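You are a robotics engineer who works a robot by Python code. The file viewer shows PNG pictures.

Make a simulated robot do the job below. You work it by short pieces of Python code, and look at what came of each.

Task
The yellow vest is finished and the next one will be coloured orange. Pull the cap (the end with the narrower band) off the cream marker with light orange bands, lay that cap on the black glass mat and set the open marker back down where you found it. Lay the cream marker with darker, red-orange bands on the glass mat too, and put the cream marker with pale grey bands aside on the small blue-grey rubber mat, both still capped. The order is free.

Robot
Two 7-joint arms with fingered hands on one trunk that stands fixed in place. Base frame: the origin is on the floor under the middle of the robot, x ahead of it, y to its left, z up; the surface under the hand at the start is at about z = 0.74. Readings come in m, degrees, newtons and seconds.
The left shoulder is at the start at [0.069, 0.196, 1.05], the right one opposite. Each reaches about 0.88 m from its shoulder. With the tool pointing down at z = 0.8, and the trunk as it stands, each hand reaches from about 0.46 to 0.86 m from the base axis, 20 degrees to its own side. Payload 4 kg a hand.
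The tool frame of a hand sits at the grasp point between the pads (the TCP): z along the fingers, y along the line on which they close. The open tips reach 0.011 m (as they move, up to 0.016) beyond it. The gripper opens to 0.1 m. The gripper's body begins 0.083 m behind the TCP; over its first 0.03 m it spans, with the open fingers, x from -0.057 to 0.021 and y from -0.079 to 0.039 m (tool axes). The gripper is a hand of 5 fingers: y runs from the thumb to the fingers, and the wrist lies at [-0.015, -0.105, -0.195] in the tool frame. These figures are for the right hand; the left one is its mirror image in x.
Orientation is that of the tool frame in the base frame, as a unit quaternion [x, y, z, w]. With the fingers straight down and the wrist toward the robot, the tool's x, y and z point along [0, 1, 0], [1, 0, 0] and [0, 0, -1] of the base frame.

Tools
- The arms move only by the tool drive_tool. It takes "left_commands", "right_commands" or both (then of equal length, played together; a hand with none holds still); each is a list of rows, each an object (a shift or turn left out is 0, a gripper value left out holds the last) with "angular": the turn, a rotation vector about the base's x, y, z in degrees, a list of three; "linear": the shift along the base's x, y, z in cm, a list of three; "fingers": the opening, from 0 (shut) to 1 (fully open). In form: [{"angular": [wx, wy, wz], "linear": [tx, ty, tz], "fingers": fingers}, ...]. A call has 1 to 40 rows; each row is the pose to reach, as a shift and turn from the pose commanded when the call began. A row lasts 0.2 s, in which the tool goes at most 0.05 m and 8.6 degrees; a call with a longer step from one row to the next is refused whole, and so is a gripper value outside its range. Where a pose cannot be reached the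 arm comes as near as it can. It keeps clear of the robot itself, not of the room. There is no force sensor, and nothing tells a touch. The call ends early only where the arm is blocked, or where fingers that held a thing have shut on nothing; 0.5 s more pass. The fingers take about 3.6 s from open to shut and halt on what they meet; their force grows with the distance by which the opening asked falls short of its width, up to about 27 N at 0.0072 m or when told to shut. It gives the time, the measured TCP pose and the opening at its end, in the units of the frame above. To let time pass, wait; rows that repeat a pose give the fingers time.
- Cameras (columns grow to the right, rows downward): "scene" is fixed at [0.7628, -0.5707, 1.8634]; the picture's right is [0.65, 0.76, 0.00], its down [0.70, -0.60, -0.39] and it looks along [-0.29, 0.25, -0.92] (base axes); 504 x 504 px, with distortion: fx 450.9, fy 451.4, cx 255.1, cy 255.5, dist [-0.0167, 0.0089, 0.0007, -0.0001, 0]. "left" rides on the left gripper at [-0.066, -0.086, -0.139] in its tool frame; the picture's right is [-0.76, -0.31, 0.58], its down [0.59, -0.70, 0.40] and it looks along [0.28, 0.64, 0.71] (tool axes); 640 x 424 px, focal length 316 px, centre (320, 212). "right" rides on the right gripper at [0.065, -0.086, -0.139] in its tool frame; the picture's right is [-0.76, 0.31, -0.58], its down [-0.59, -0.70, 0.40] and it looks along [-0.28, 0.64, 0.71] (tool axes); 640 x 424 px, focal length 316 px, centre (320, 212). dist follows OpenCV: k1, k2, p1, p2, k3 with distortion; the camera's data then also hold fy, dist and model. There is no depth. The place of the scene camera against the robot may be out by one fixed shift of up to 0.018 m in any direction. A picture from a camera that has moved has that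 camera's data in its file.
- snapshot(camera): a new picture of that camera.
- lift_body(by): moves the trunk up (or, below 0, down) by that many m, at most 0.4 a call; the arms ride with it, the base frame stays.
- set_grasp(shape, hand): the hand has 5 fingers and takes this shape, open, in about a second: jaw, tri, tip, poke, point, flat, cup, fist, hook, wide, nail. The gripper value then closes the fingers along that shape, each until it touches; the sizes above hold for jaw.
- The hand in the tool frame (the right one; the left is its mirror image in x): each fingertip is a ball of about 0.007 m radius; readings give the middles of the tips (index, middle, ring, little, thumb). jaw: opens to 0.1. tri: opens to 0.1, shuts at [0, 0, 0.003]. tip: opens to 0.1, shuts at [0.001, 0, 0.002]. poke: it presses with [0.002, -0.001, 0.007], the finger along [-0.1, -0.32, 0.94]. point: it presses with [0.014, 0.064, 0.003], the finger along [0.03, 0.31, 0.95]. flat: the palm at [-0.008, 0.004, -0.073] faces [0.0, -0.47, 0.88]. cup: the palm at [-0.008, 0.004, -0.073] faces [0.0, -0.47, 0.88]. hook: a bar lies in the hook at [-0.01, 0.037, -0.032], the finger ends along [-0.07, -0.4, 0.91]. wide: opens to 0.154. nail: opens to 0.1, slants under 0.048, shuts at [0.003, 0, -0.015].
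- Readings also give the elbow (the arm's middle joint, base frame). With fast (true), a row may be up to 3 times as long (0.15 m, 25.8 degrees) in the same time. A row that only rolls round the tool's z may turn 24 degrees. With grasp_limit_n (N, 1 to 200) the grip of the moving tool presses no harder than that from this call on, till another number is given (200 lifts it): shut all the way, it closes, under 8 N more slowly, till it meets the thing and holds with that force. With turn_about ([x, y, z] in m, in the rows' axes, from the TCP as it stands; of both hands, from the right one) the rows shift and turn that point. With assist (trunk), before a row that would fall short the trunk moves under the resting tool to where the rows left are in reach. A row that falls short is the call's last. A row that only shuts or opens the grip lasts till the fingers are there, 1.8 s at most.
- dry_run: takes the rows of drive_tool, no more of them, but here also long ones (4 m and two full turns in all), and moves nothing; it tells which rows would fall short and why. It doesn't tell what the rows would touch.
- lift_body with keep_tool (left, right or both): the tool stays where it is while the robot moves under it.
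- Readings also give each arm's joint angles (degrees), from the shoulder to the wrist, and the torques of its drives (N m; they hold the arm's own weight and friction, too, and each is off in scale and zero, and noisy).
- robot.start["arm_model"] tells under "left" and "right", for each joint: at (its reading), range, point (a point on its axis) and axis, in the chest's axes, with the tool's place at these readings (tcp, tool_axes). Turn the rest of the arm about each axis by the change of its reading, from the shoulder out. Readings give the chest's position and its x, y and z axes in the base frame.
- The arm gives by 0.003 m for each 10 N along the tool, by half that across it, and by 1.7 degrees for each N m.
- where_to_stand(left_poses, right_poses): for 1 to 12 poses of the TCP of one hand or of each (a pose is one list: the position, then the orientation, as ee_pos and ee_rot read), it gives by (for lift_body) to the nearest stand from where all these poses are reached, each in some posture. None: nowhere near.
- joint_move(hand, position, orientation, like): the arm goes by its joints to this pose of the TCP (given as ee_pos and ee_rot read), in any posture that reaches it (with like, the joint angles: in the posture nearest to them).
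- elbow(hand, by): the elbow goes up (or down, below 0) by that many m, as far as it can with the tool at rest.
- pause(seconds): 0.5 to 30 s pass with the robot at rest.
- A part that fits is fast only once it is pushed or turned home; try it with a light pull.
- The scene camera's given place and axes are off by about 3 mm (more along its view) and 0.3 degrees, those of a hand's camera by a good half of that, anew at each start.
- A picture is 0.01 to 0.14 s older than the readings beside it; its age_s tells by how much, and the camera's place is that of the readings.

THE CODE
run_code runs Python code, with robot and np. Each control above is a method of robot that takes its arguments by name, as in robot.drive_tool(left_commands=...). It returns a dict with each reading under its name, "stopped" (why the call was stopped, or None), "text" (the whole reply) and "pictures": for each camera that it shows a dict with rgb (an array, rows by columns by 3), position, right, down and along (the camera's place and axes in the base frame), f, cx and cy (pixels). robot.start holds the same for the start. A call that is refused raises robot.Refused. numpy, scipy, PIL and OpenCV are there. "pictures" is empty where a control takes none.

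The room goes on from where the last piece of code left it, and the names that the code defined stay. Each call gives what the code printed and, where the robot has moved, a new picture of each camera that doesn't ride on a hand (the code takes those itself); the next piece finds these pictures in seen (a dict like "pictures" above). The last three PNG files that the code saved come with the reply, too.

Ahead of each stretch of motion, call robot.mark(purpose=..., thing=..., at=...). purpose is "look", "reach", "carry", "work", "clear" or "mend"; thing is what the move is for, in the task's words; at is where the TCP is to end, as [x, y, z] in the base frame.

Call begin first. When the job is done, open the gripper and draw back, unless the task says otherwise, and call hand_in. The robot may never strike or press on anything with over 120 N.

Request:
begin()

```text
The code runs in /workdir/runs/start0.
clock: 0.0
left_ee_pos: [0.6198, -0.0786, 1.073]
left_ee_rot: [0.707, 0.707, 0.0, 0.0]
left_gripper_width: 0.0996
left_shape: jaw
left_fingertips: [[-0.006, 0.0552, 0.0007], [0.0118, 0.0572, 0.0041], [0.0277, 0.0574, 0.0], [0.0429, 0.0529, -0.0214], [-0.0001, -0.0573, 0.0035]]
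left_joint angles: [95.9, -5.4, -41.6, 75.4, 30.4, -115.1, 47.1]
left_joint torques: [20.18, -0.27, 5.82, 2.92, -0.58, 0.61, 0.03]
left_elbow: [0.4111, 0.1457, 1.0515]
right_ee_pos: [0.3454, -0.5235, 1.0235]
right_ee_rot: [0.707, 0.707, -0.002, 0.0]
right_gripper_width: 0.0996
right_shape: jaw
right_fingertips: [[0.006, 0.0553, 0.0], [-0.0105, 0.0569, 0.0038], [-0.0278, 0.0571, -0.0001], [-0.0435, 0.0531, -0.0209], [0.0003, -0.0578, 0.0031]]
right_joint angles: [-6.3, 70.1, 69.3, 112.5, 84.3, -108.1, 3.8]
right_joint torques: [1.96, 15.91, 6.4, 2.39, -0.02, 0.91, 0.12]
right_elbow: [0.0555, -0.5305, 0.9578]
trunk travel left (down, up): [-0.25, 0.497]
chest position: [0.0495, 0.0013, 1.0523]
chest axes: [[0.9862, 0.0, -0.1655], [0.0001, 1.0, 0.0002], [0.1655, -0.0002, 0.9862]]
at 0 s; pictures: scene
```

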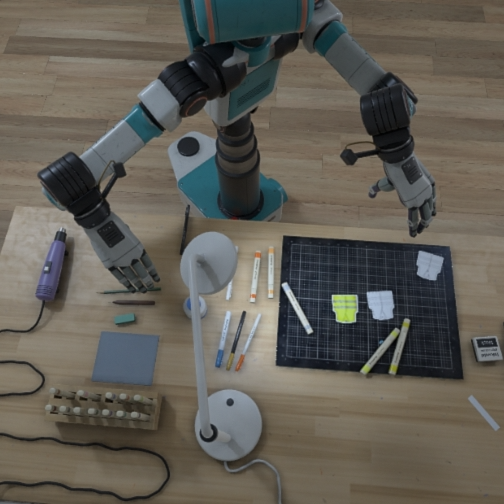

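```python
from PIL import Image
import json
print(robot.start.keys())
print(robot.start['arm_model'])
pics={}
for c in ['scene','left','right']:
    r=robot.snapshot(camera=c)
    p=r['pictures'][c]
    pics[c]=p
    print(c,{k:v for k,v in p.items() if k!='rgb'})
im=Image.fromarray(pics['scene']['rgb']); im.resize((1512,1512),Image.LANCZOS).save('scene.png')
Image.fromarray(pics['left']['rgb']).resize((1280,848),Image.LANCZOS).save('l.png')
Image.fromarray(pics['right']['rgb']).resize((1280,848),Image.LANCZOS).save('r.png')
```

```text
dict_keys(['stopped', 'text', 'clock', 'left_ee_pos', 'left_ee_rot', 'left_gripper_width', 'left_shape', 'left_fingertips', 'left_joint angles', 'left_joint torques', 'left_elbow', 'right_ee_pos', 'right_ee_rot', 'right_gripper_width', 'right_shape', 'right_fingertips', 'right_joint angles', 'right_joint torques', 'right_elbow', 'trunk travel left (down, up)', 'chest position', 'chest axes', 'pictures', 'arm_model'])
{'left': {'at': [95.88, -5.39, -41.63, 75.36, 30.39, -115.15, 47.15], 'range': [[-66.0, 170.0], [-23.0, 147.0], [-147.0, 147.0], [2.0, 144.0], [-164.0, 164.0], [-115.0, 115.0], [-172.0, 172.0]], 'point': [[0.0195, 0.1254, 0.0002], [0.0195, 0.1964, 0.0002], [0.1215, 0.1867, 0.0107], [0.3552, 0.144, 0.0578], [0.3971, 0.0791, 0.1301], [0.4221, -0.0638, 0.2893], [0.462, -0.0638, 0.2514]], 'axis': [[0.0, -1.0, 0.0002], [-0.1028, 0.0002, 0.9947], [-0.9903, 0.094, -0.1024], [-0.0016, -0.7443, -0.6678], [-0.1159, 0.6635, -0.7392], [-0.5039, -0.6806, -0.5319], [-0.7256, -0.0005, 0.6881]], 'slides': [False, False, False, False, False, False, False], 'tcp': [0.5581, -0.0787, 0.1144], 'tool_axes': [[-0.0008, 1.0, -0.0001], [0.9862, 0.0008, 0.1653], [0.1653, 0.0001, -0.9862]]}, 'right': {'at': [-6.31, 70.09, 69.3, 112.47, 84.26, -108.07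, 3.84], 'range': [[-66.0, 170.0], [-23.0, 147.0], [-147.0, 147.0], [2.0, 144.0], [-164.0, 164.0], [-115.0, 115.0], [-172.0, 172.0]], 'point': [[0.0195, -0.125, 0.0003], [0.0195, -0.196, 0.0003], [0.0157, -0.2928, -0.0345], [0.0203, -0.5284, -0.0904], [0.0679, -0.5519, 0.0012], [0.1601, -0.5378, 0.1954], [0.2, -0.5379, 0.1575]], 'axis': [[0.0, -1.0, 0.0002], [-0.994, 0.0001, 0.1096], [-0.0373, -0.9403, -0.3383], [-0.8934, -0.1202, 0.4329], [0.428, 0.0653, 0.9014], [0.0465, -0.9977, 0.0501], [0.7253, -0.0008, -0.6885]], 'slides': [False, False, False, False, False, False, False], 'tcp': [0.296, -0.523, 0.0204], 'tool_axes': [[-0.0004, 1.0, -0.0016], [0.9863, 0.0007, 0.1649], [0.1649, -0.0015, -0.9863]]}}
scene {'position': array([ 0.7628, -0.5707,  1.8634]), 'right': array([0.6541, 0.7564, 0.    ]), 'down': array([ 0.6969, -0.6026, -0.389 ]), 'along': array([-0.2942,  0.2544, -0.9213]), 'f': 450.9, 'cx': 255.1, 'cy': 255.5, 'fy': 451.4, 'dist': array([-0.0167,  0.0089,  0.0007, -0.0001,  0.    ]), 'model': 'radial', 'age_s': 0.083}
left {'position': array([ 0.5335, -0.1445,  1.2119]), 'right': array([-0.3063, -0.7575, -0.5764]), 'down': array([-0.7045,  0.5877, -0.3979]), 'along': array([ 0.6402,  0.2843, -0.7137]), 'f': 316.5, 'cx': 320.0, 'cy': 212.0, 'age_s': 0.017}
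right {'position': array([ 0.2603, -0.4582,  1.1621]), 'right': array([ 0.3079, -0.7566,  0.577 ]), 'down': array([-0.7027, -0.5897, -0.398 ]), 'along': array([ 0.6413, -0.2828, -0.7132]), 'f': 316.5, 'cx': 320.0, 'cy': 212.0, 'age_s': 0.022}
at 0 s; pictures: scene.png, l.png, r.png
```

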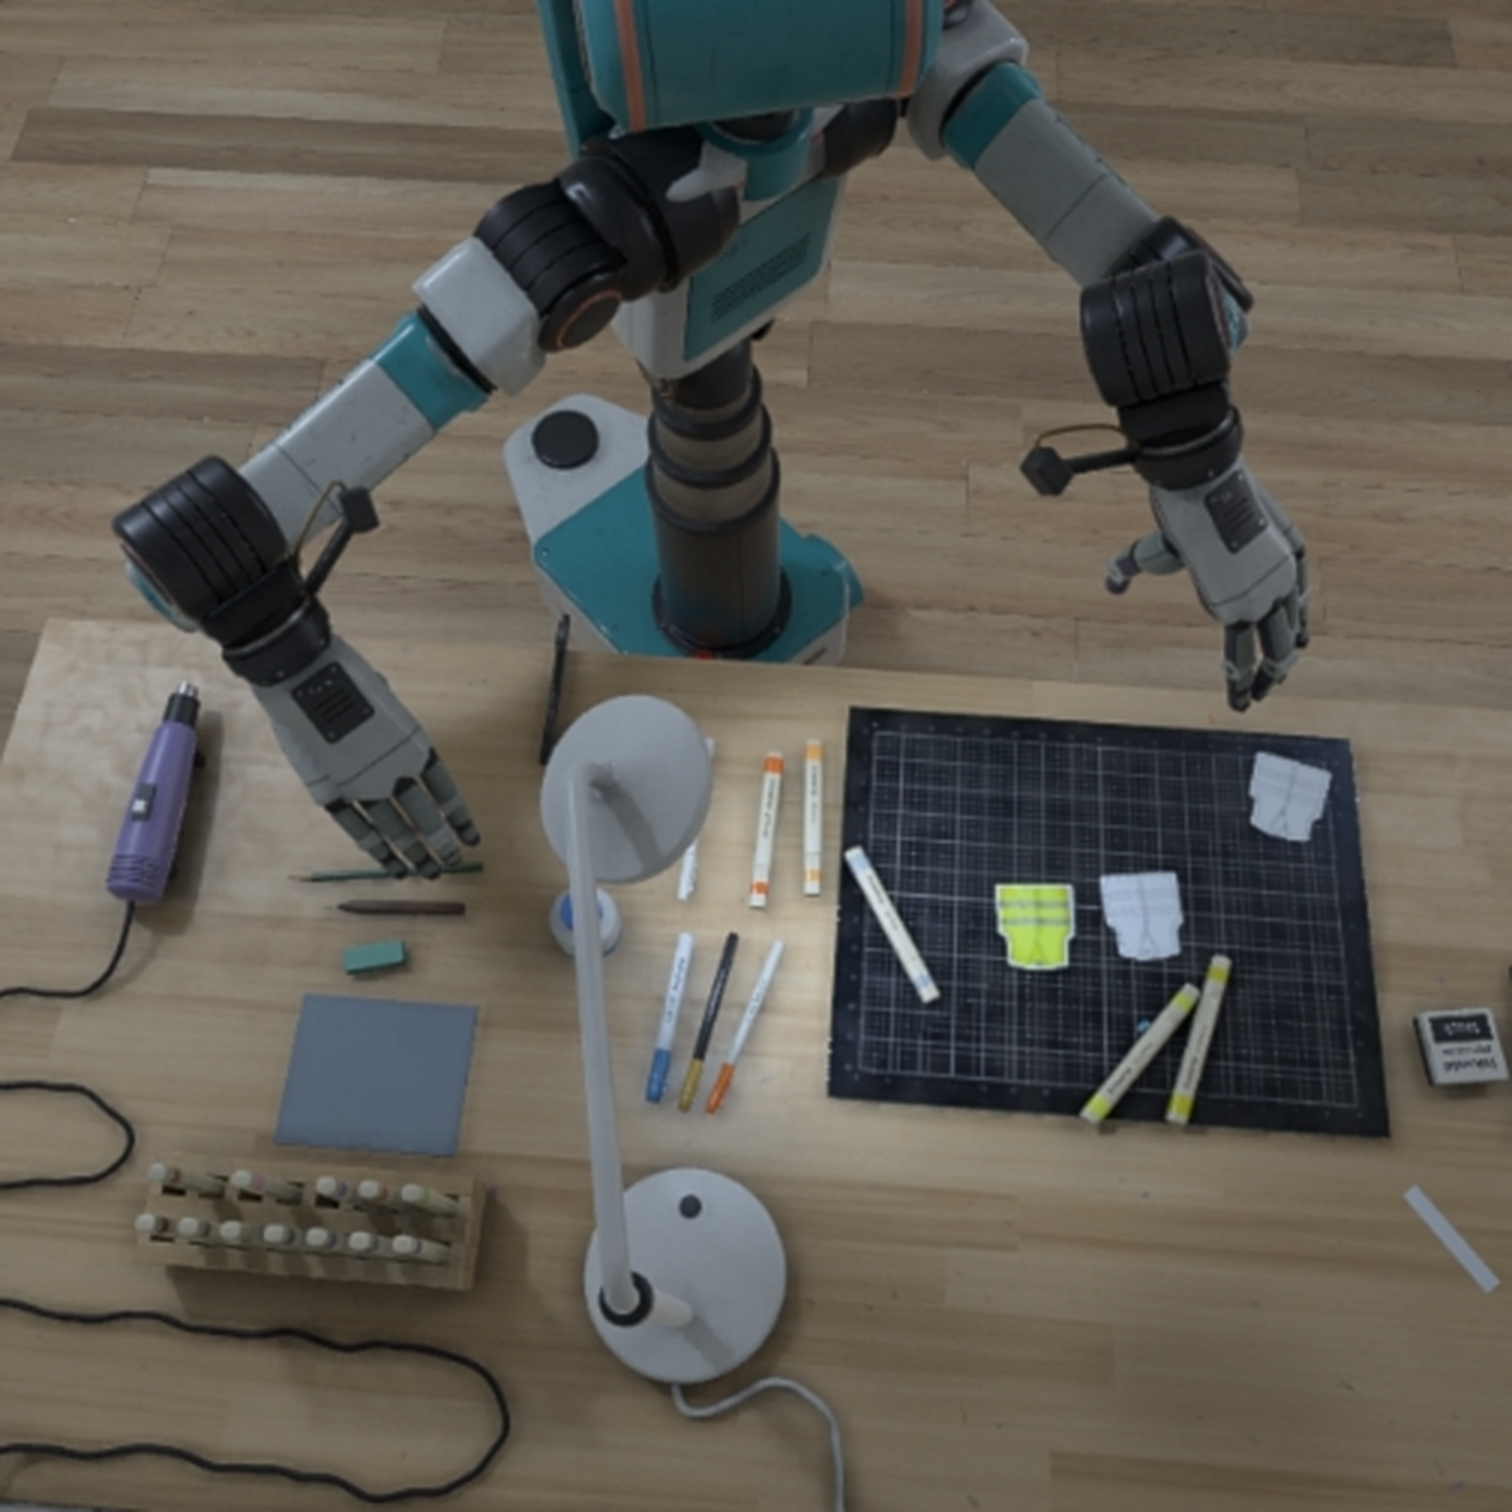

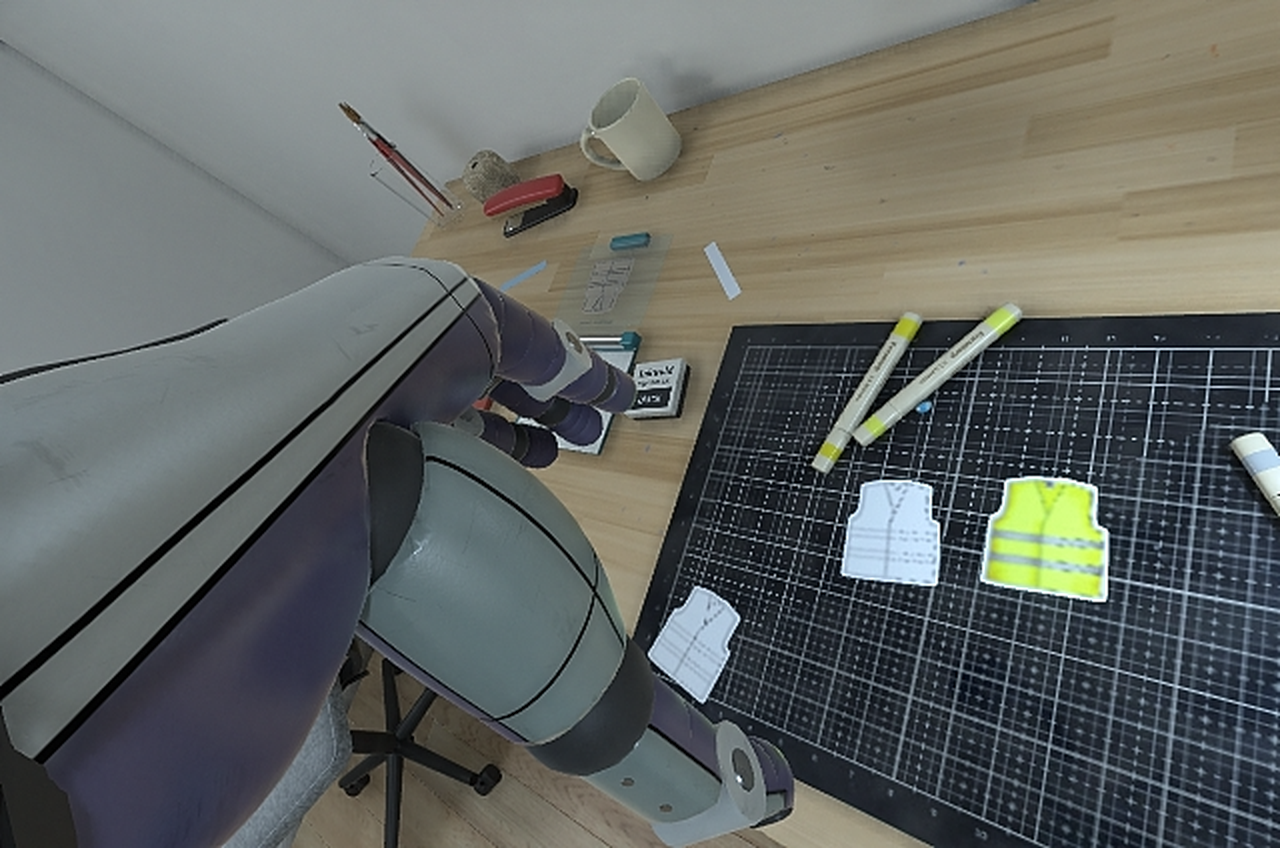

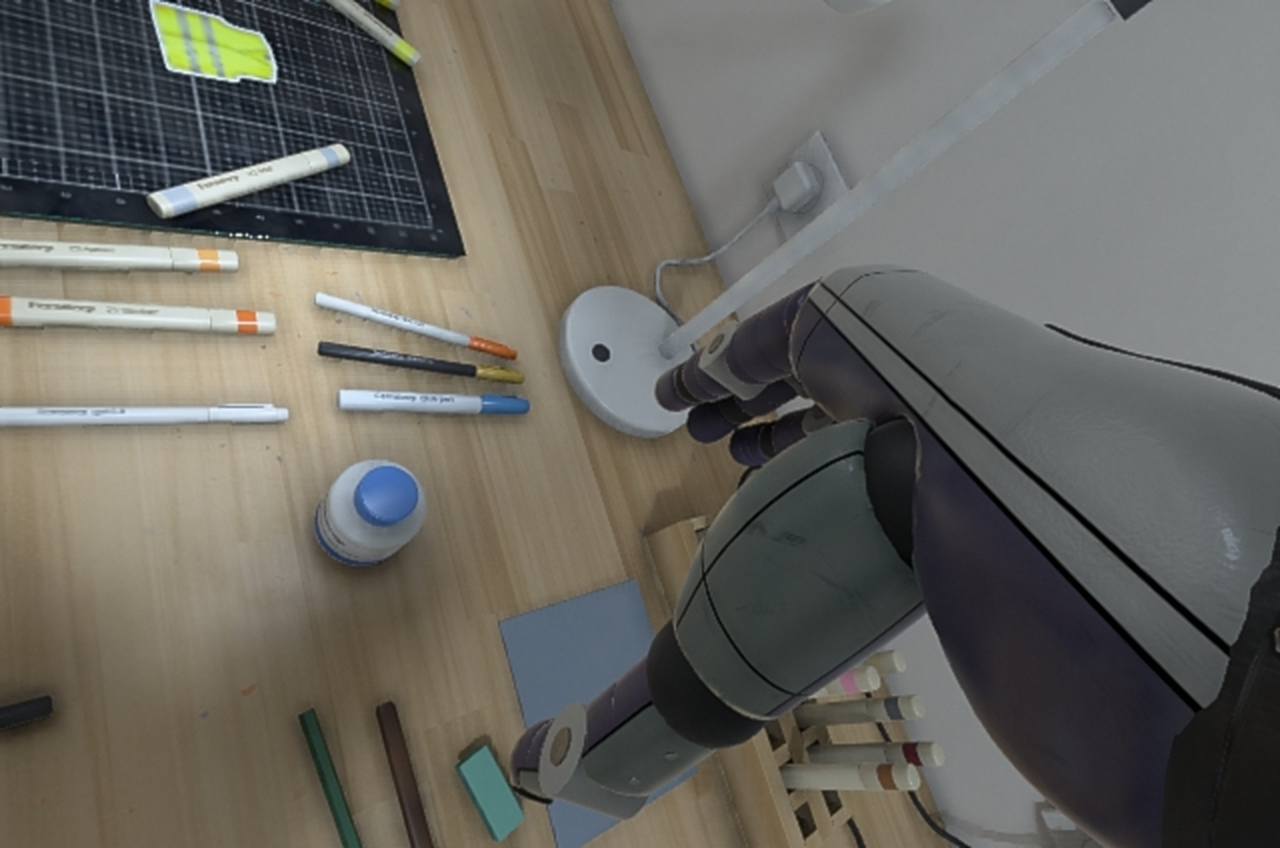

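```python
import cv2
from scipy.spatial.transform import Rotation as R
np.set_printoptions(precision=4,suppress=True,linewidth=160)
def ray(p,u,v):
    fx=p['f']; fy=p.get('fy',fx)
    if 'dist' in p:
        K=np.array([[fx,0,p['cx']],[0,fy,p['cy']],[0,0,1]])
        x,y=cv2.undistortPoints(np.array([[[u,v]]],float),K,np.array(p['dist']))[0,0]
    else:
        x=(u-p['cx'])/fx;y=(v-p['cy'])/fy
    d=x*np.array(p['right'])+y*np.array(p['down'])+np.array(p['along'])
    return np.array(p['position']),d/np.linalg.norm(d)
def bp(p,u,v,z=0.74):
    o,d=ray(p,u,v); return o+d*(z-o[2])/d[2]
def proj(p,X):
    X=np.array(X,float)-p['position']
    x=X@p['right'];y=X@p['down'];z=X@p['along']
    x=x/z;y=y/z
    if 'dist' in p:
        k1,k2,p1,p2,k3=p['dist'];r2=x*x+y*y
        f=1+k1*r2+k2*r2*r2
        x,y=x*f+2*p1*x*y+p2*(r2+2*x*x), y*f+p1*(r2+2*y*y)+2*p2*x*y
    return np.array([p['cx']+p['f']*x,p['cy']+p.get('fy',p['f'])*y]).T
def tri(*obs):
    A=np.zeros((3,3));b=np.zeros(3);rs=[]
    for p,u,v in obs:
        o,d=ray(p,u,v);M=np.eye(3)-np.outer(d,d);A+=M;b+=M@o;rs.append((o,M))
    X=np.linalg.solve(A,b)
    return X,[np.linalg.norm(M@(X-o)) for o,M in rs]
def crop(p,x0,y0,x1,y1,s,name,grid=None,gain=1.0):
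    a=np.clip(p['rgb'][y0:y1,x0:x1].astype(float)*gain,0,255).astype(np.uint8)
    a=cv2.resize(a,None,fx=s,fy=s,interpolation=cv2.INTER_CUBIC)
    if grid:
        for x in range((x0//grid+1)*grid,x1,grid):
            X=int((x-x0+0.5)*s); cv2.line(a,(X,0),(X,10),(255,0,0),1); cv2.putText(a,str(x),(X-12,22),0,0.4,(255,0,0),1)
        for y in range((y0//grid+1)*grid,y1,grid):
            Y=int((y-y0+0.5)*s); cv2.line(a,(0,Y),(10,Y),(255,0,0),1); cv2.putText(a,str(y),(12,Y+4),0,0.4,(255,0,0),1)
    Image.fromarray(a).save(name)
S=pics['scene'];L0=pics['left'];R0=pics['right']
crop(S,220,230,340,350,10,'a.png',10)
crop(R0,0,50,240,240,5,'b.png',20)
crop(S,160,220,300,480,5,'c.png',20)
```

```text
at 0 s; pictures: a.png, b.png, c.png
```

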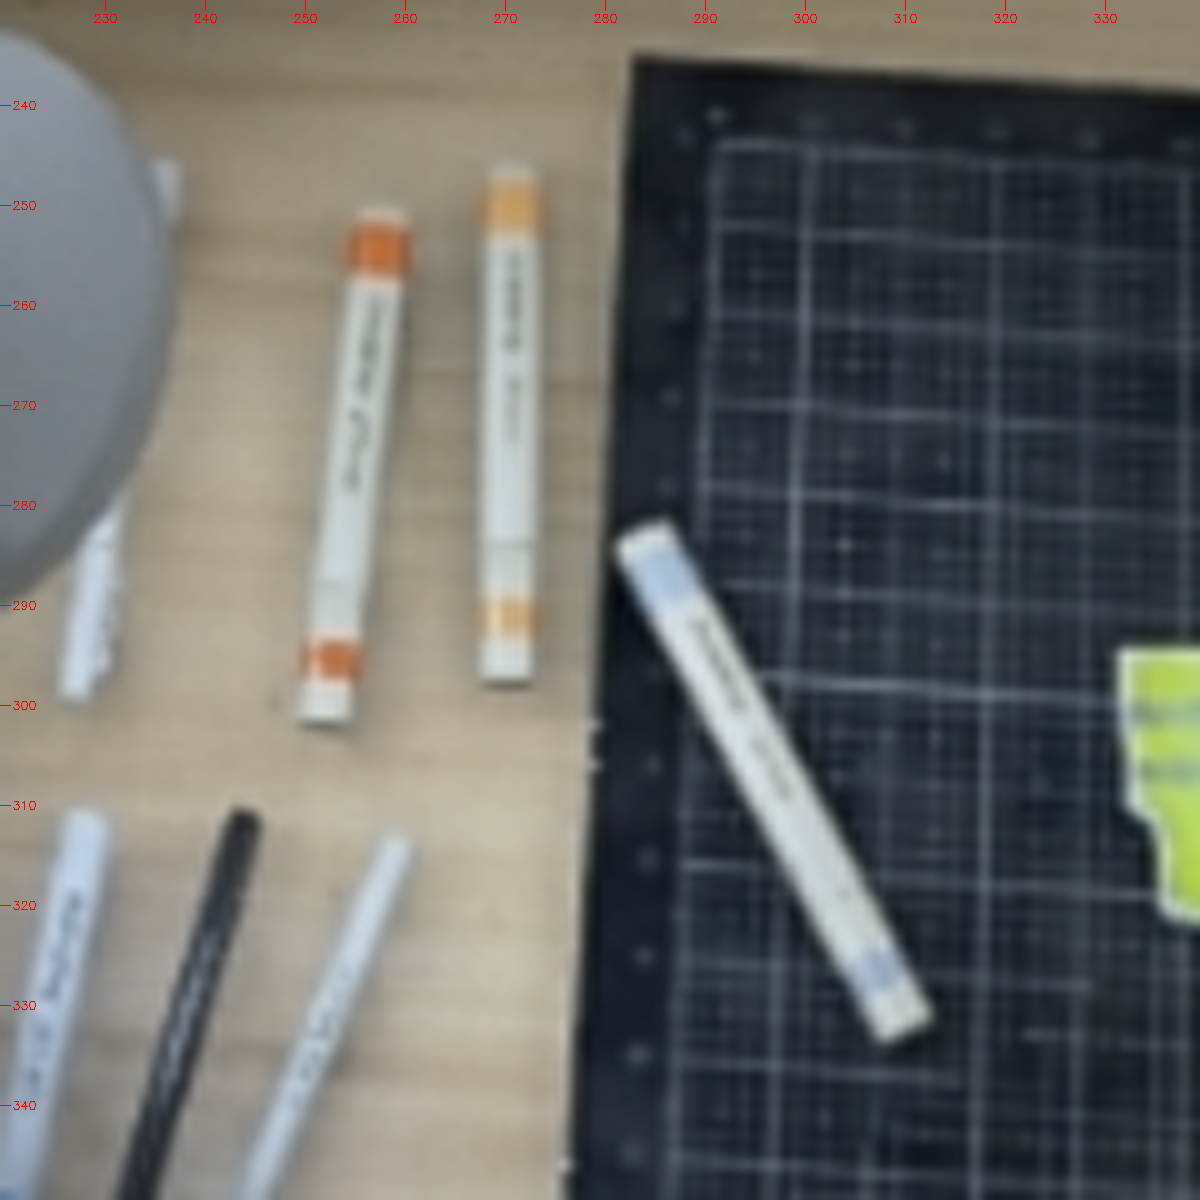

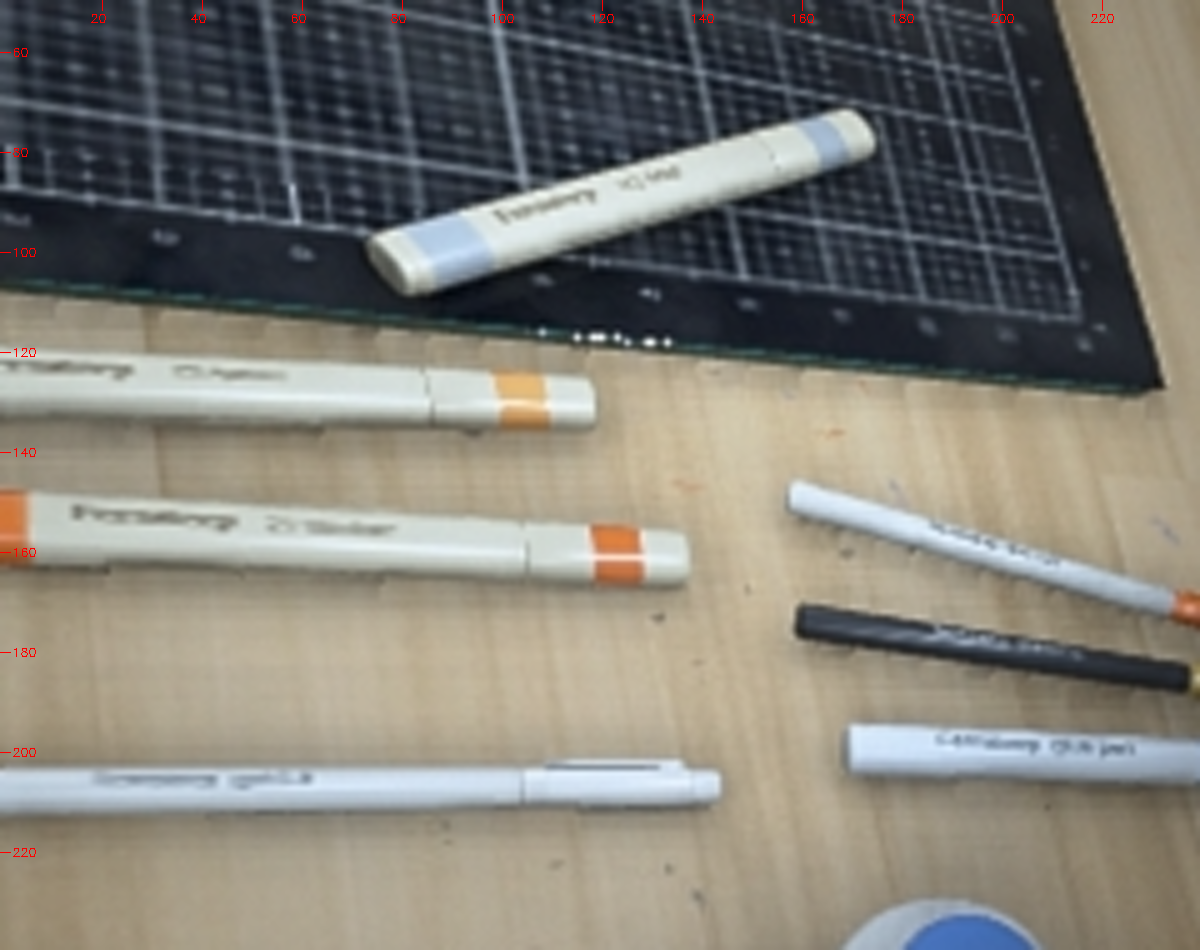

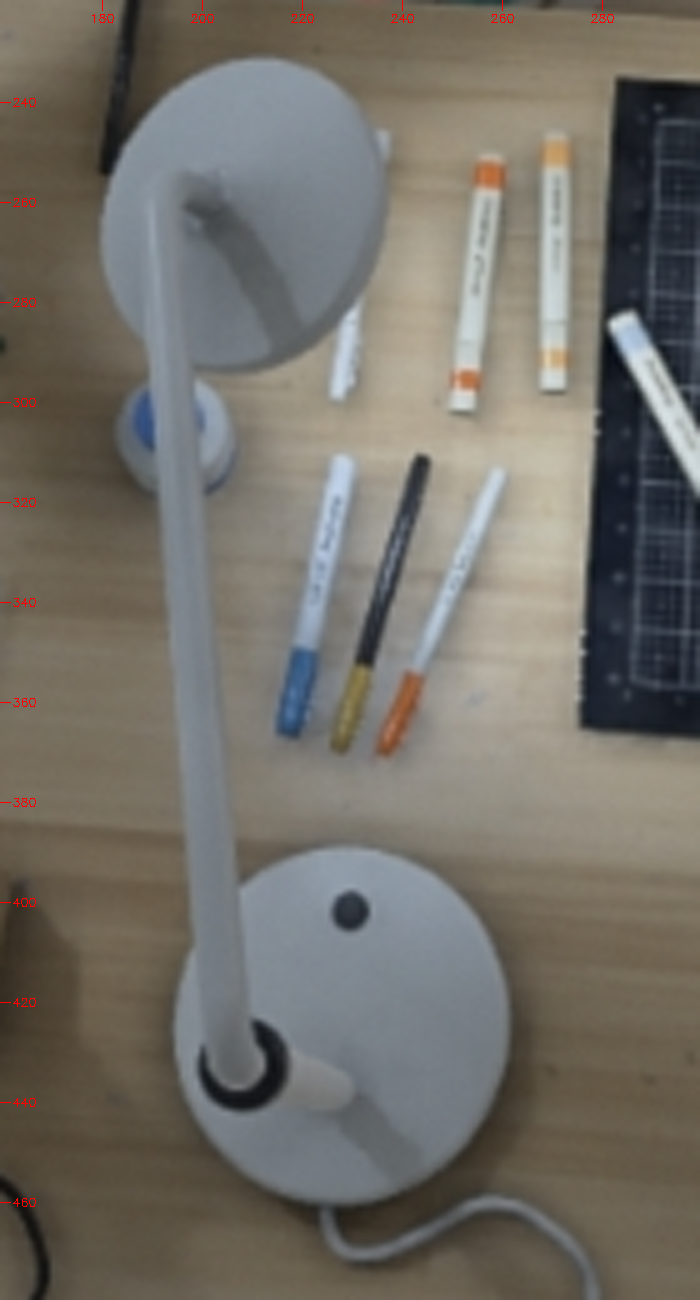

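```python
def sa(x,y): return (220+x/10-0.5,230+y/10-0.5)
def rb(x,y): return (0+x/5-0.5,50+y/5-0.5)
def sc(x,y): return (160+x/5-0.5,220+y/5-0.5)
def h(x,y): return (x/2-0.5,y/2-0.5)
def s3(x,y): return (x/3-0.5,y/3-0.5)
pairs={
'matcorner':(sc(579,728),rb(1165,385)),
'lampswitch':(sc(350,910),h(601,352)),
'Lband':(sa(508,619),rb(522,392)),
'Dband':(sa(332,659),rb(617,547)),
'Gcapband':(sa(879,969),rb(824,138)),
'Gwideband':(sa(664,576),rb(452,243)),
'blackpenend':(sa(244,812),rb(797,620)),
'whitepenend':(sa(401,840),rb(790,495)),
'bottletop':(sc(168,418),h(386,494)),
'lampjoint':(sc(243,1064),h(1135,-3)),
'lampfoot':(sc(333,1091),h(675,347)),
'bluecorner1':(s3(478,1006),h(499,621)),
'bluecorner2':(s3(456,1157),h(637,579)),
}
for k,(a,b) in pairs.items():
    X,e=tri((S,*a),(R0,*b)); print(k,X,np.array(e),bp(S,*a),bp(R0,*b))
pl={'matcorner_farleft':(s3(1390,1137),h(733,325)),
'paperend':(s3(1494,1286),h(709,246)),
'yvest1':(s3(995,884),h(1107,601)),
'yvest2':(s3(1073,884),h(980,581)),
}
for k,(a,b) in pl.items():
    X,e=tri((S,*a),(L0,*b)); print(k,X,np.array(e),bp(S,*a),bp(L0,*b))
print(tri((R0,*h(166,70)),(L0,*h(1107,601))))
for k,a in dict(Lnear=sa(515,163),Lfar=sa(506,684),Lseam=sa(508,546),Dnear=sa(383,208),Dfar=sa(325,722),Gnear=sa(642,530),Gfar=sa(907,1032)).items(): print(k,bp(S,*a,0.75))
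for k,a in dict(m1=s3(850,706),m2=s3(1349,738),m3=s3(1390,1137),m4=s3(828,1096),b1=s3(305,995),b2=s3(478,1006),b3=s3(456,1157),b4=s3(275,1143),t1=s3(48,619),t2=s3(1512,706),lampbase=s3(686,1275)).items(): print(k,bp(S,*a,0.74))
for z in [0.9,1.0,1.05,1.1,1.15,1.2,1.25,1.3]:
    print(z,bp(S,*sc(243,213),z),np.linalg.norm(bp(S,*sc(138,330),z)-bp(S,*sc(345,95),z)),bp(S,*sc(170,185),z))
```

```text
matcorner [ 0.6584 -0.414   0.7535] [0.0016 0.0016] [ 0.6571 -0.4137  0.74  ] [ 0.6718 -0.4109  0.74  ]
lampswitch [ 0.6526 -0.5526  0.7691] [0.0011 0.0011] [ 0.6494 -0.5532  0.74  ] [ 0.6819 -0.5584  0.74  ]
Lband [ 0.5107 -0.3005  0.7562] [0.0005 0.0005] [ 0.5071 -0.297   0.74  ] [ 0.5207 -0.2936  0.74  ]
Dband [ 0.4893 -0.3423  0.7562] [0. 0.] [ 0.4853 -0.339   0.74  ] [ 0.4985 -0.3376  0.74  ]
Gcapband [ 0.641  -0.2937  0.7631] [0.0002 0.0002] [ 0.6384 -0.2877  0.74  ] [ 0.663  -0.2844  0.74  ]
Gwideband [ 0.5301 -0.265   0.7638] [0.0002 0.0002] [ 0.5251 -0.2582  0.74  ] [ 0.5463 -0.2537  0.74  ]
blackpenend [ 0.5043 -0.3843  0.7517] [0.0006 0.0006] [ 0.5017 -0.383   0.74  ] [ 0.5113 -0.3816  0.74  ]
whitepenend [ 0.536  -0.3594  0.7515] [0.0001 0.0001] [ 0.5336 -0.3573  0.74  ] [ 0.5437 -0.3565  0.74  ]
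bottletop [ 0.4204 -0.4743  0.8025] [0.0007 0.0007] [ 0.4001 -0.4694  0.74  ] [ 0.4484 -0.4762  0.74  ]
lampjoint [ 0.7043 -0.6119  1.164 ] [0.0015 0.0015] [ 0.6696 -0.6345  0.74  ] [-92.0634  31.8337   0.74  ]
lampfoot [ 0.708  -0.6089  0.7813] [0.0001 0.0001] [ 0.706  -0.6102  0.74  ] [ 0.7566 -0.6254  0.74  ]
bluecorner1 [ 0.4121 -0.5852  0.7483] [0.0004 0.0004] [ 0.4093 -0.5857  0.74  ] [ 0.4153 -0.5874  0.74  ]
bluecorner2 [ 0.4988 -0.6718  0.7483] [0.0008 0.0008] [ 0.4972 -0.6718  0.74  ] [ 0.5033 -0.6768  0.74  ]
matcorner_farleft [ 0.9786 -0.0936  0.7491] [0.0005 0.0005] [ 0.9801 -0.0902  0.74  ] [ 0.9876 -0.0922  0.74  ]
paperend [ 1.1054 -0.1185  0.7417] [0. 0.] [ 1.1059 -0.1178  0.74  ] [ 1.1075 -0.1184  0.74  ]
yvest1 [ 0.6164 -0.1847  0.7458] [0.0014 0.0014] [ 0.6168 -0.1818  0.74  ] [ 0.6162 -0.1861  0.74  ]
yvest2 [ 0.6607 -0.1337  0.7453] [0.0016 0.0016] [ 0.6613 -0.1304  0.74  ] [ 0.6609 -0.1346  0.74  ]
(array([ 0.6146, -0.1856,  0.7544]), [np.float64(0.001180593940798794), np.float64(0.0011805939407990716)])
Lnear [ 0.4139 -0.2121  0.75  ]
Lfar [ 0.5222 -0.3115  0.75  ]
Lseam [ 0.4944 -0.2862  0.75  ]
Dnear [ 0.4005 -0.2478  0.75  ]
Dfar [ 0.4994 -0.3535  0.75  ]
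Gnear [ 0.5141 -0.2568  0.75  ]
Gfar [ 0.6557 -0.2959  0.75  ]
m1 [ 0.4073 -0.1622  0.74  ]
m2 [0.7291 0.161  0.74  ]
m3 [ 0.9801 -0.0902  0.74  ]
m4 [ 0.6569 -0.4129  0.74  ]
b1 [ 0.3062 -0.6908  0.74  ]
b2 [ 0.4093 -0.5857  0.74  ]
b3 [ 0.4972 -0.6718  0.74  ]
b4 [ 0.3925 -0.7765  0.74  ]
t1 [-0.1587 -0.6762  0.74  ]
t2 [0.8071 0.3009 0.74  ]
lampbase [ 0.687  -0.5884  0.74  ]
0.9 [ 0.3968 -0.3974  0.9   ] 0.14793527960055386 [ 0.3637 -0.4143  0.9   ]
1.0 [ 0.4348 -0.4154  1.    ] 0.13257973884899127 [ 0.4051 -0.4305  1.    ]
1.05 [ 0.4538 -0.4244  1.05  ] 0.12490196847321001 [ 0.4258 -0.4386  1.05  ]
1.1 [ 0.4727 -0.4334  1.1   ] 0.11722419809742868 [ 0.4465 -0.4468  1.1   ]
1.15 [ 0.4917 -0.4424  1.15  ] 0.10954642772164741 [ 0.4672 -0.4549  1.15  ]
1.2 [ 0.5107 -0.4514  1.2   ] 0.10186865734586611 [ 0.488 -0.463  1.2  ]
1.25 [ 0.5297 -0.4604  1.25  ] 0.0941908869700849 [ 0.5087 -0.4711  1.25  ]
1.3 [ 0.5487 -0.4694  1.3   ] 0.08651311659430358 [ 0.5294 -0.4792  1.3   ]
at 0 s; pictures: none, as the robot has not moved
```

```python
crop(R0,380,0,640,100,5,'a.png',20,1.5)
crop(S,170,222,250,302,12,'b.png',10,1.3)
def Rt(yaw,pitch=0,roll=0):
    # tool down, y heading = yaw; pitch: about tool x ; roll: about tool y
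    base=R.from_matrix(np.array([[0,1,0],[1,0,0],[0,0,-1.]]).T)
    return R.from_euler('z',yaw,degrees=True)*base*R.from_euler('x',pitch,degrees=True)*R.from_euler('y',roll,degrees=True)
st=robot.start
cmd={'left':(np.array(st['left_ee_pos']),R.from_quat(st['left_ee_rot'])),'right':(np.array(st['right_ee_pos']),R.from_quat(st['right_ee_rot']))}
def row(hand,p,r,f=None):
    p0,r0=cmd[hand]
    d={'linear':[float(v) for v in (np.array(p)-p0)*100],'angular':[float(v) for v in (r*r0.inv()).as_rotvec(degrees=True)]}
    if f is not None: d['fingers']=float(f)
    return d
r=robot.dry_run(right_commands=[row('right',[0.38,-0.38,0.88],Rt(30)),row('right',[0.45,-0.30,0.76],Rt(43))])
print(r)
```

```text
{'stopped': None, 'text': 'every row is in reach\nright fingertips at the last pose, as now bent (base frame): [[0.486, -0.258, 0.76], [0.499, -0.269, 0.756], [0.511, -0.281, 0.76], [0.518, -0.295, 0.781], [0.407, -0.339, 0.757]]', 'every row is in reach': '', 'right fingertips at the last pose, as now bent (base frame)': [[0.486, -0.258, 0.76], [0.499, -0.269, 0.756], [0.511, -0.281, 0.76], [0.518, -0.295, 0.781], [0.407, -0.339, 0.757]], 'pictures': {}}
at 0 s; pictures: scene, a.png, b.png
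```

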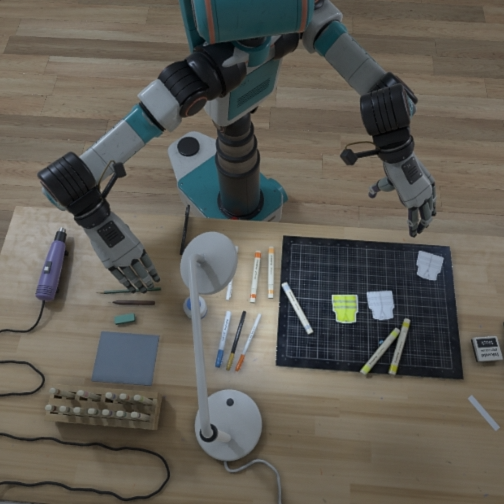

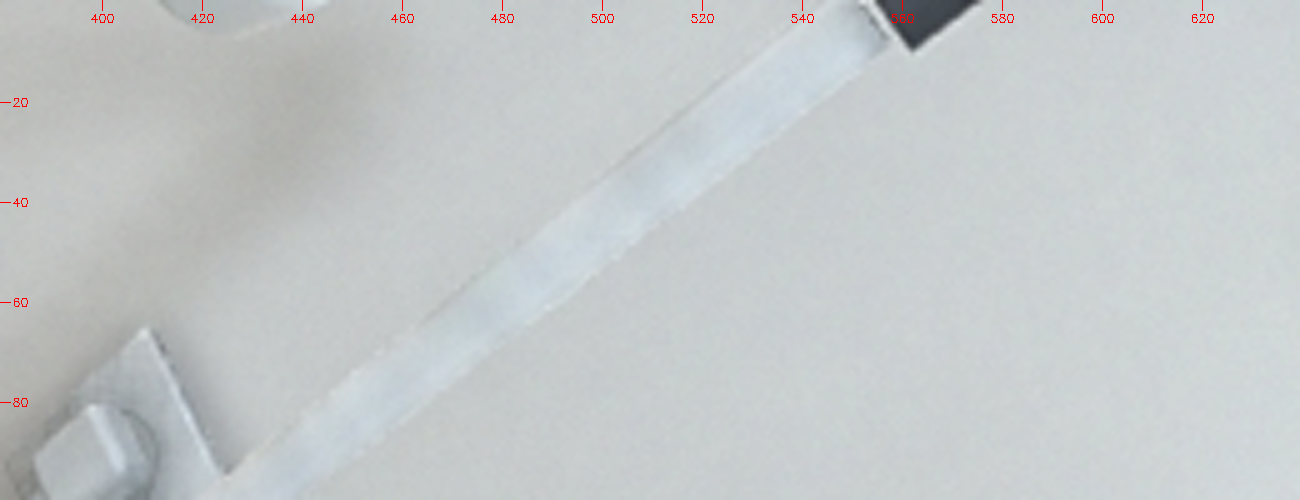

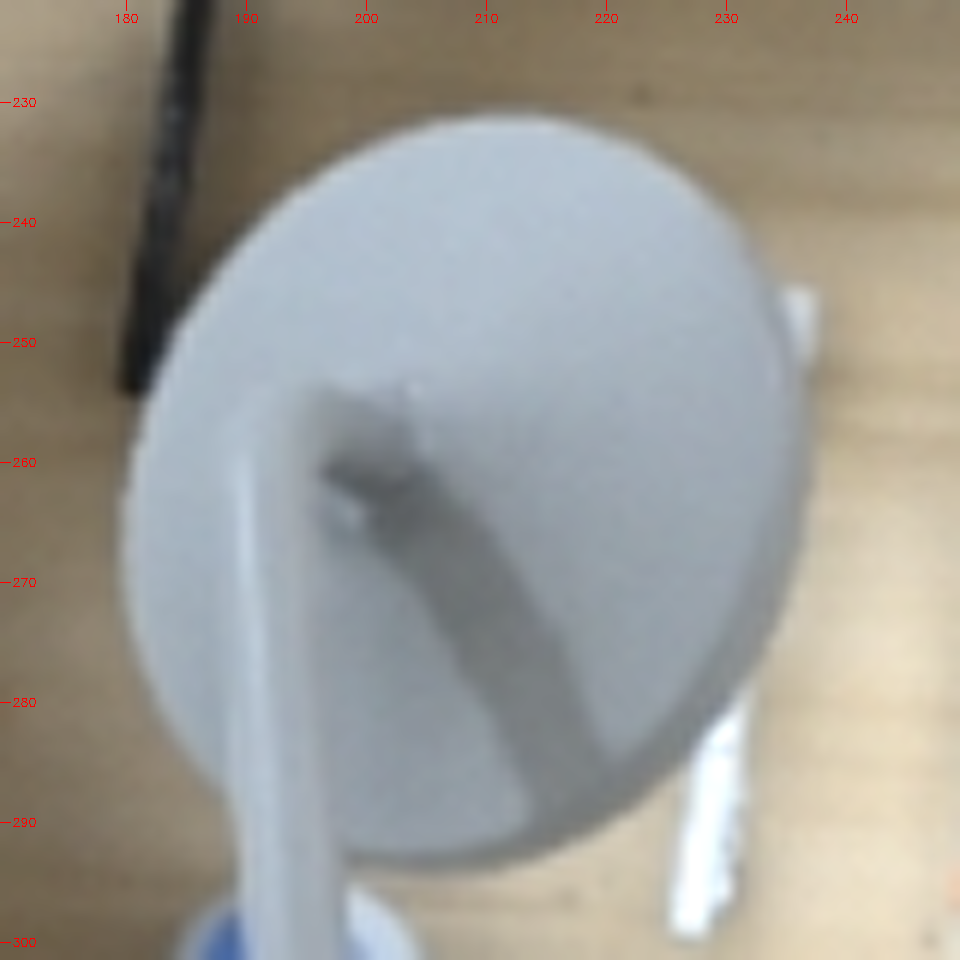

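```python
for uv in [(423,7),(411,0),(445,0)]:
    o,d=ray(R0,*uv)
    for t in [0.15,0.2,0.25,0.3,0.35]:
        X=o+d*t; print(uv,t,X,proj(S,X))
AM=st['arm_model']
chest_p=np.array(st['chest position']); chest_R=np.array(st['chest axes']).T
def fk(hand,q,cp=None,cR=None):
    cp=chest_p if cp is None else cp; cR=chest_R if cR is None else cR
    m=AM[hand]; Rm=np.eye(3); t=np.zeros(3); pts=[]
    for i in range(7):
        p=np.array(m['point'][i]);a=np.array(m['axis'][i]);a=a/np.linalg.norm(a)
        pts.append(Rm@p+t)
        Ri=R.from_rotvec(a*np.radians(q[i]-m['at'][i])).as_matrix()
        t=t+Rm@(p-Ri@p); Rm=Rm@Ri
    tcp=Rm@np.array(m['tcp'])+t; T=Rm@np.array(m['tool_axes']).T
    return cp+cR@tcp,cR@T,np.array([cp+cR@p for p in pts])
for hd in ['left','right']:
    print(fk(hd,st[hd+'_joint angles']))
```

```text
(423, 7) 0.15 [ 0.4056 -0.4761  1.1296] [164.4232 244.0389]
(423, 7) 0.2 [ 0.4541 -0.482   1.1188] [179.0712 267.41  ]
(423, 7) 0.25 [ 0.5025 -0.488   1.1079] [193.9476 291.1323]
(423, 7) 0.3 [ 0.551  -0.4939  1.0971] [209.0523 315.2046]
(423, 7) 0.35 [ 0.5994 -0.4999  1.0863] [224.3846 339.6254]
(411, 0) 0.15 [ 0.4058 -0.471   1.1281] [166.9348 242.7655]
(411, 0) 0.2 [ 0.4543 -0.4752  1.1167] [182.3777 265.5997]
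(411, 0) 0.25 [ 0.5029 -0.4795  1.1054] [198.0254 288.7252]
(411, 0) 0.3 [ 0.5514 -0.4837  1.094 ] [213.8762 312.139 ]
(411, 0) 0.35 [ 0.5999 -0.488   1.0827] [229.9278 335.8374]
(445, 0) 0.15 [ 0.4064 -0.4803  1.1362] [162.0515 244.2174]
(445, 0) 0.2 [ 0.4551 -0.4877  1.1276] [176.0567 267.9409]
(445, 0) 0.25 [ 0.5038 -0.495   1.1189] [190.3725 292.1756]
(445, 0) 0.3 [ 0.5525 -0.5024  1.1103] [205.0039 316.9287]
(445, 0) 0.35 [ 0.6012 -0.5098  1.1017] [219.9555 342.2071]
(array([ 0.6187, -0.0777,  1.0732]), array([[ 0.0011,  0.9999,  0.0011],
       [ 1.    , -0.001 , -0.0003],
       [-0.0004,  0.0011, -0.9999]]), array([[ 0.0688,  0.1267,  1.0493],
       [ 0.0688,  0.1977,  1.0493],
       [ 0.1711,  0.188 ,  1.0428],
       [ 0.4094,  0.1452,  1.0507],
       [ 0.4626,  0.0803,  1.1151],
       [ 0.5133, -0.0625,  1.2681],
       [ 0.5465, -0.0626,  1.2241]]))
(array([ 0.3446, -0.5215,  1.0234]), array([[-0.002 ,  1.    , -0.0009],
       [ 1.    ,  0.0021, -0.0019],
       [-0.002 , -0.0009, -1.    ]]), array([[ 0.0688, -0.1237,  1.0493],
       [ 0.0688, -0.1947,  1.0493],
       [ 0.0593, -0.2915,  1.0156],
       [ 0.0545, -0.5271,  0.9597],
       [ 0.1166, -0.5505,  1.0422],
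       [ 0.2396, -0.5363,  1.2185],
       [ 0.2727, -0.5364,  1.1745]]))
at 0 s; pictures: none, as the robot has not moved
```

```python
from scipy.interpolate import PchipInterpolator, CubicSpline
last=dict(st)
fcur={'left':1.0,'right':1.0}
def path(hand,wps,vmax=0.035,wmax=6.5,n=None,nmin=3):
    """wps: list of (pos,rot); smooth rows from the commanded pose through them"""
    p0,r0=cmd[hand]
    P=np.array([p0]+[np.array(w[0],float) for w in wps])
    V=np.array([[0,0,0]]+[(w[1]*r0.inv()).as_rotvec(degrees=True) for w in wps])
    seg=np.maximum(np.maximum(np.linalg.norm(np.diff(P,axis=0),axis=1)/vmax,np.linalg.norm(np.diff(V,axis=0),axis=1)/wmax),1e-3)
    s=np.r_[0,np.cumsum(seg)]
    sp=PchipInterpolator(s,np.c_[P,V])
    def gen(N):
        t=np.linspace(0,1,N*20+1); a=min(0.5,3.0/N)
        v=np.minimum(1,np.minimum(t/a,(1-t)/a)); v=np.sin(v*np.pi/2)
        c=np.r_[0,np.cumsum((v[1:]+v[:-1])/2)]; c/=c[-1]
        return sp(c[::20]*s[-1])
    if n is None:
        n=nmin
        while True:
            X=gen(n); d=np.diff(X,axis=0)
            if np.linalg.norm(d[:,:3],axis=1).max()<=vmax*1.15 and np.linalg.norm(d[:,3:],axis=1).max()<=wmax*1.15: break
            n+=1
    X=gen(n)[1:]
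    return [(x[:3],R.from_rotvec(x[3:],degrees=True)*r0) for x in X]
def rows_of(hand,poses,f=None,fspan=(0,1)):
    out=[];N=len(poses)
    for i,(p,r) in enumerate(poses):
        ff=None
        if f is not None:
            a=np.clip(((i+1)/N-fspan[0])/(fspan[1]-fspan[0]),0,1); ff=fcur[hand]+(f-fcur[hand])*a
        out.append(row(hand,p,r,ff))
    return out
def show(r,hands=('right',)):
    global last
    last=r
    print('t',r.get('clock'),'stopped',r['stopped'])
    for hd in hands:
        p=np.array(r[hd+'_ee_pos']);q=R.from_quat(r[hd+'_ee_rot'])
        print(hd,'pos',p,'err',p-cmd[hd][0],'rot err',(q*cmd[hd][1].inv()).as_rotvec(degrees=True),'w',r[hd+'_gripper_width'])
        print(' q',r[hd+'_joint angles'],'tau',r[hd+'_joint torques'],'elbow',r[hd+'_elbow'])
        print(' tips tool',r[hd+'_fingertips']); print(' tips base',np.round(p+q.apply(r[hd+'_fingertips']),4).tolist())
def go(right=None,left=None,fr=None,fl=None,frspan=(0,1),flspan=(0,1),dry=False,**kw):
    a={}
    if right: a['right_commands']=rows_of('right',right,fr,frspan)
    if left: a['left_commands']=rows_of('left',left,fl,flspan)
    d=robot.dry_run(**a)
    if dry or 'every row is in reach' not in d['text']:
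        print('DRY:',d['text']); return None
    r=robot.drive_tool(**a,**kw)
    if right: cmd['right']=right[-1]
    if left: cmd['left']=left[-1]
    if fr is not None: fcur['right']=fr
    if fl is not None: fcur['left']=fl
    show(r,[k for k,v in (('right',right),('left',left)) if v])
    if r['stopped']: print(r['text'])
    return r
def snap(c,name=None,s=2):
    p=robot.snapshot(camera=c)['pictures'][c]
    if name: Image.fromarray(cv2.resize(p['rgb'],None,fx=s,fy=s,interpolation=cv2.INTER_CUBIC)).save(name)
    return p
Dc=np.array([0.4515,-0.302,0.76])
robot.mark(purpose='reach',thing='cream marker with red-orange bands',at=Dc.tolist())
r=robot.set_grasp(shape='tri',hand='right'); show(r)
ps=path('right',[([0.41,-0.375,0.90],Rt(28)),([0.449,-0.3025,0.805],Rt(43))])
print(len(ps))
r=go(right=ps,fr=0.32,frspan=(0,0.8))
R1=snap('right','r.png')
```

```text
t 0.9 stopped None
right pos [ 0.3454 -0.5235  1.0235] err [0. 0. 0.] rot err [0. 0. 0.] w 0.0998
 q [-6.3, 70.1, 69.3, 112.5, 84.2, -108.1, 3.9] tau [2.27, 15.73, 6.37, 2.96, -0.08, 0.82, 0.17] elbow [0.0555, -0.5305, 0.9578]
 tips tool [[0.0096, 0.0548, 0.0], [-0.0086, 0.0576, 0.005], [-0.0238, -0.0157, -0.0348], [-0.0351, -0.0142, -0.0424], [0.0003, -0.0578, 0.0031]]
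 tips base [[0.4002, -0.5139, 1.0233], [0.403, -0.5321, 1.0184], [0.3298, -0.5472, 1.0584], [0.3313, -0.5585, 1.066], [0.2876, -0.5232, 1.0206]]
11
t 3.8 stopped None
right pos [ 0.4491 -0.3034  0.8048] err [ 0.0001 -0.0009 -0.0002] rot err [ 0.1507  0.0594 -0.1341] w 0.0321
 q [-11.2, 97.7, 7.0, 123.0, 96.4, -37.9, -12.5] tau [6.54, 11.31, 8.37, 1.79, -0.03, 0.82, 0.15] elbow [0.117, -0.534, 1.0834]
 tips tool [[0.008, 0.0237, 0.0047], [-0.0085, 0.0227, 0.0039], [-0.0232, -0.0167, -0.0415], [-0.0333, -0.0154, -0.0487], [-0.0002, -0.0243, 0.0027]]
 tips base [[0.461, -0.2814, 0.8001], [0.4715, -0.2942, 0.8009], [0.4527, -0.3319, 0.8462], [0.4605, -0.3384, 0.8534], [0.4314, -0.3201, 0.8021]]
at 4 s; pictures: scene, r.png
```

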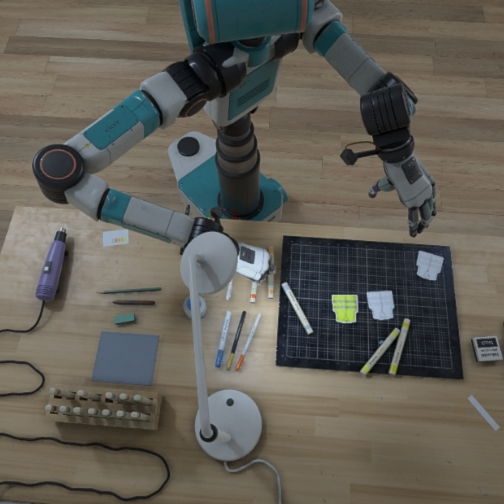

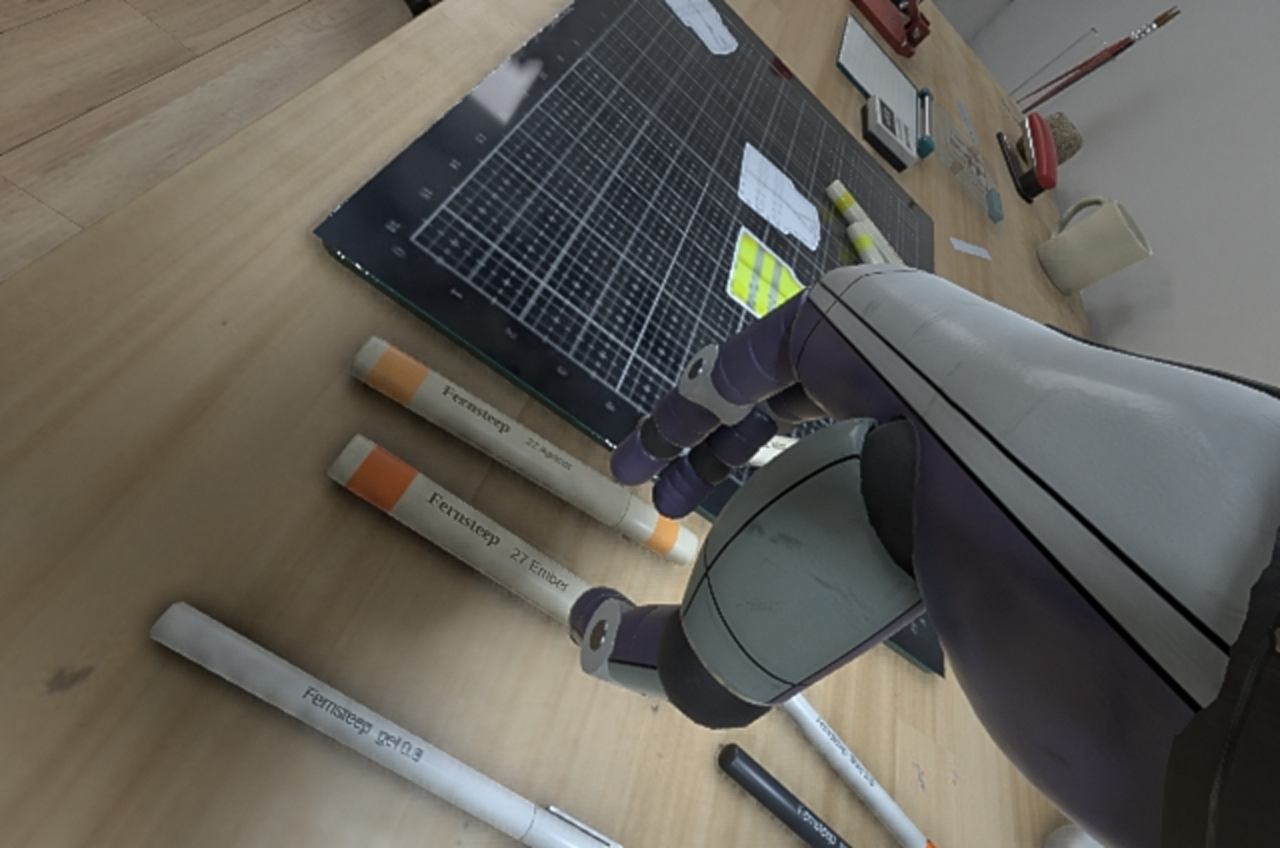

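```python
crop(R1,150,150,360,330,6,'a.png',20,1.4)
crop(R1,340,280,520,424,6,'b.png',20,1.2)
crop(R0,100,100,280,244,6,'c.png',20,1.2)
print({k:v for k,v in R1.items() if k!='rgb'})
```

```text
{'position': array([ 0.3414, -0.3133,  0.9445]), 'right': array([ 0.7399, -0.3481,  0.5757]), 'down': array([-0.115 , -0.9086, -0.4016]), 'along': array([ 0.6628,  0.231 , -0.7122]), 'f': 316.5, 'cx': 320.0, 'cy': 212.0, 'age_s': 0.018}
at 4 s; pictures: a.png, b.png, c.png
```

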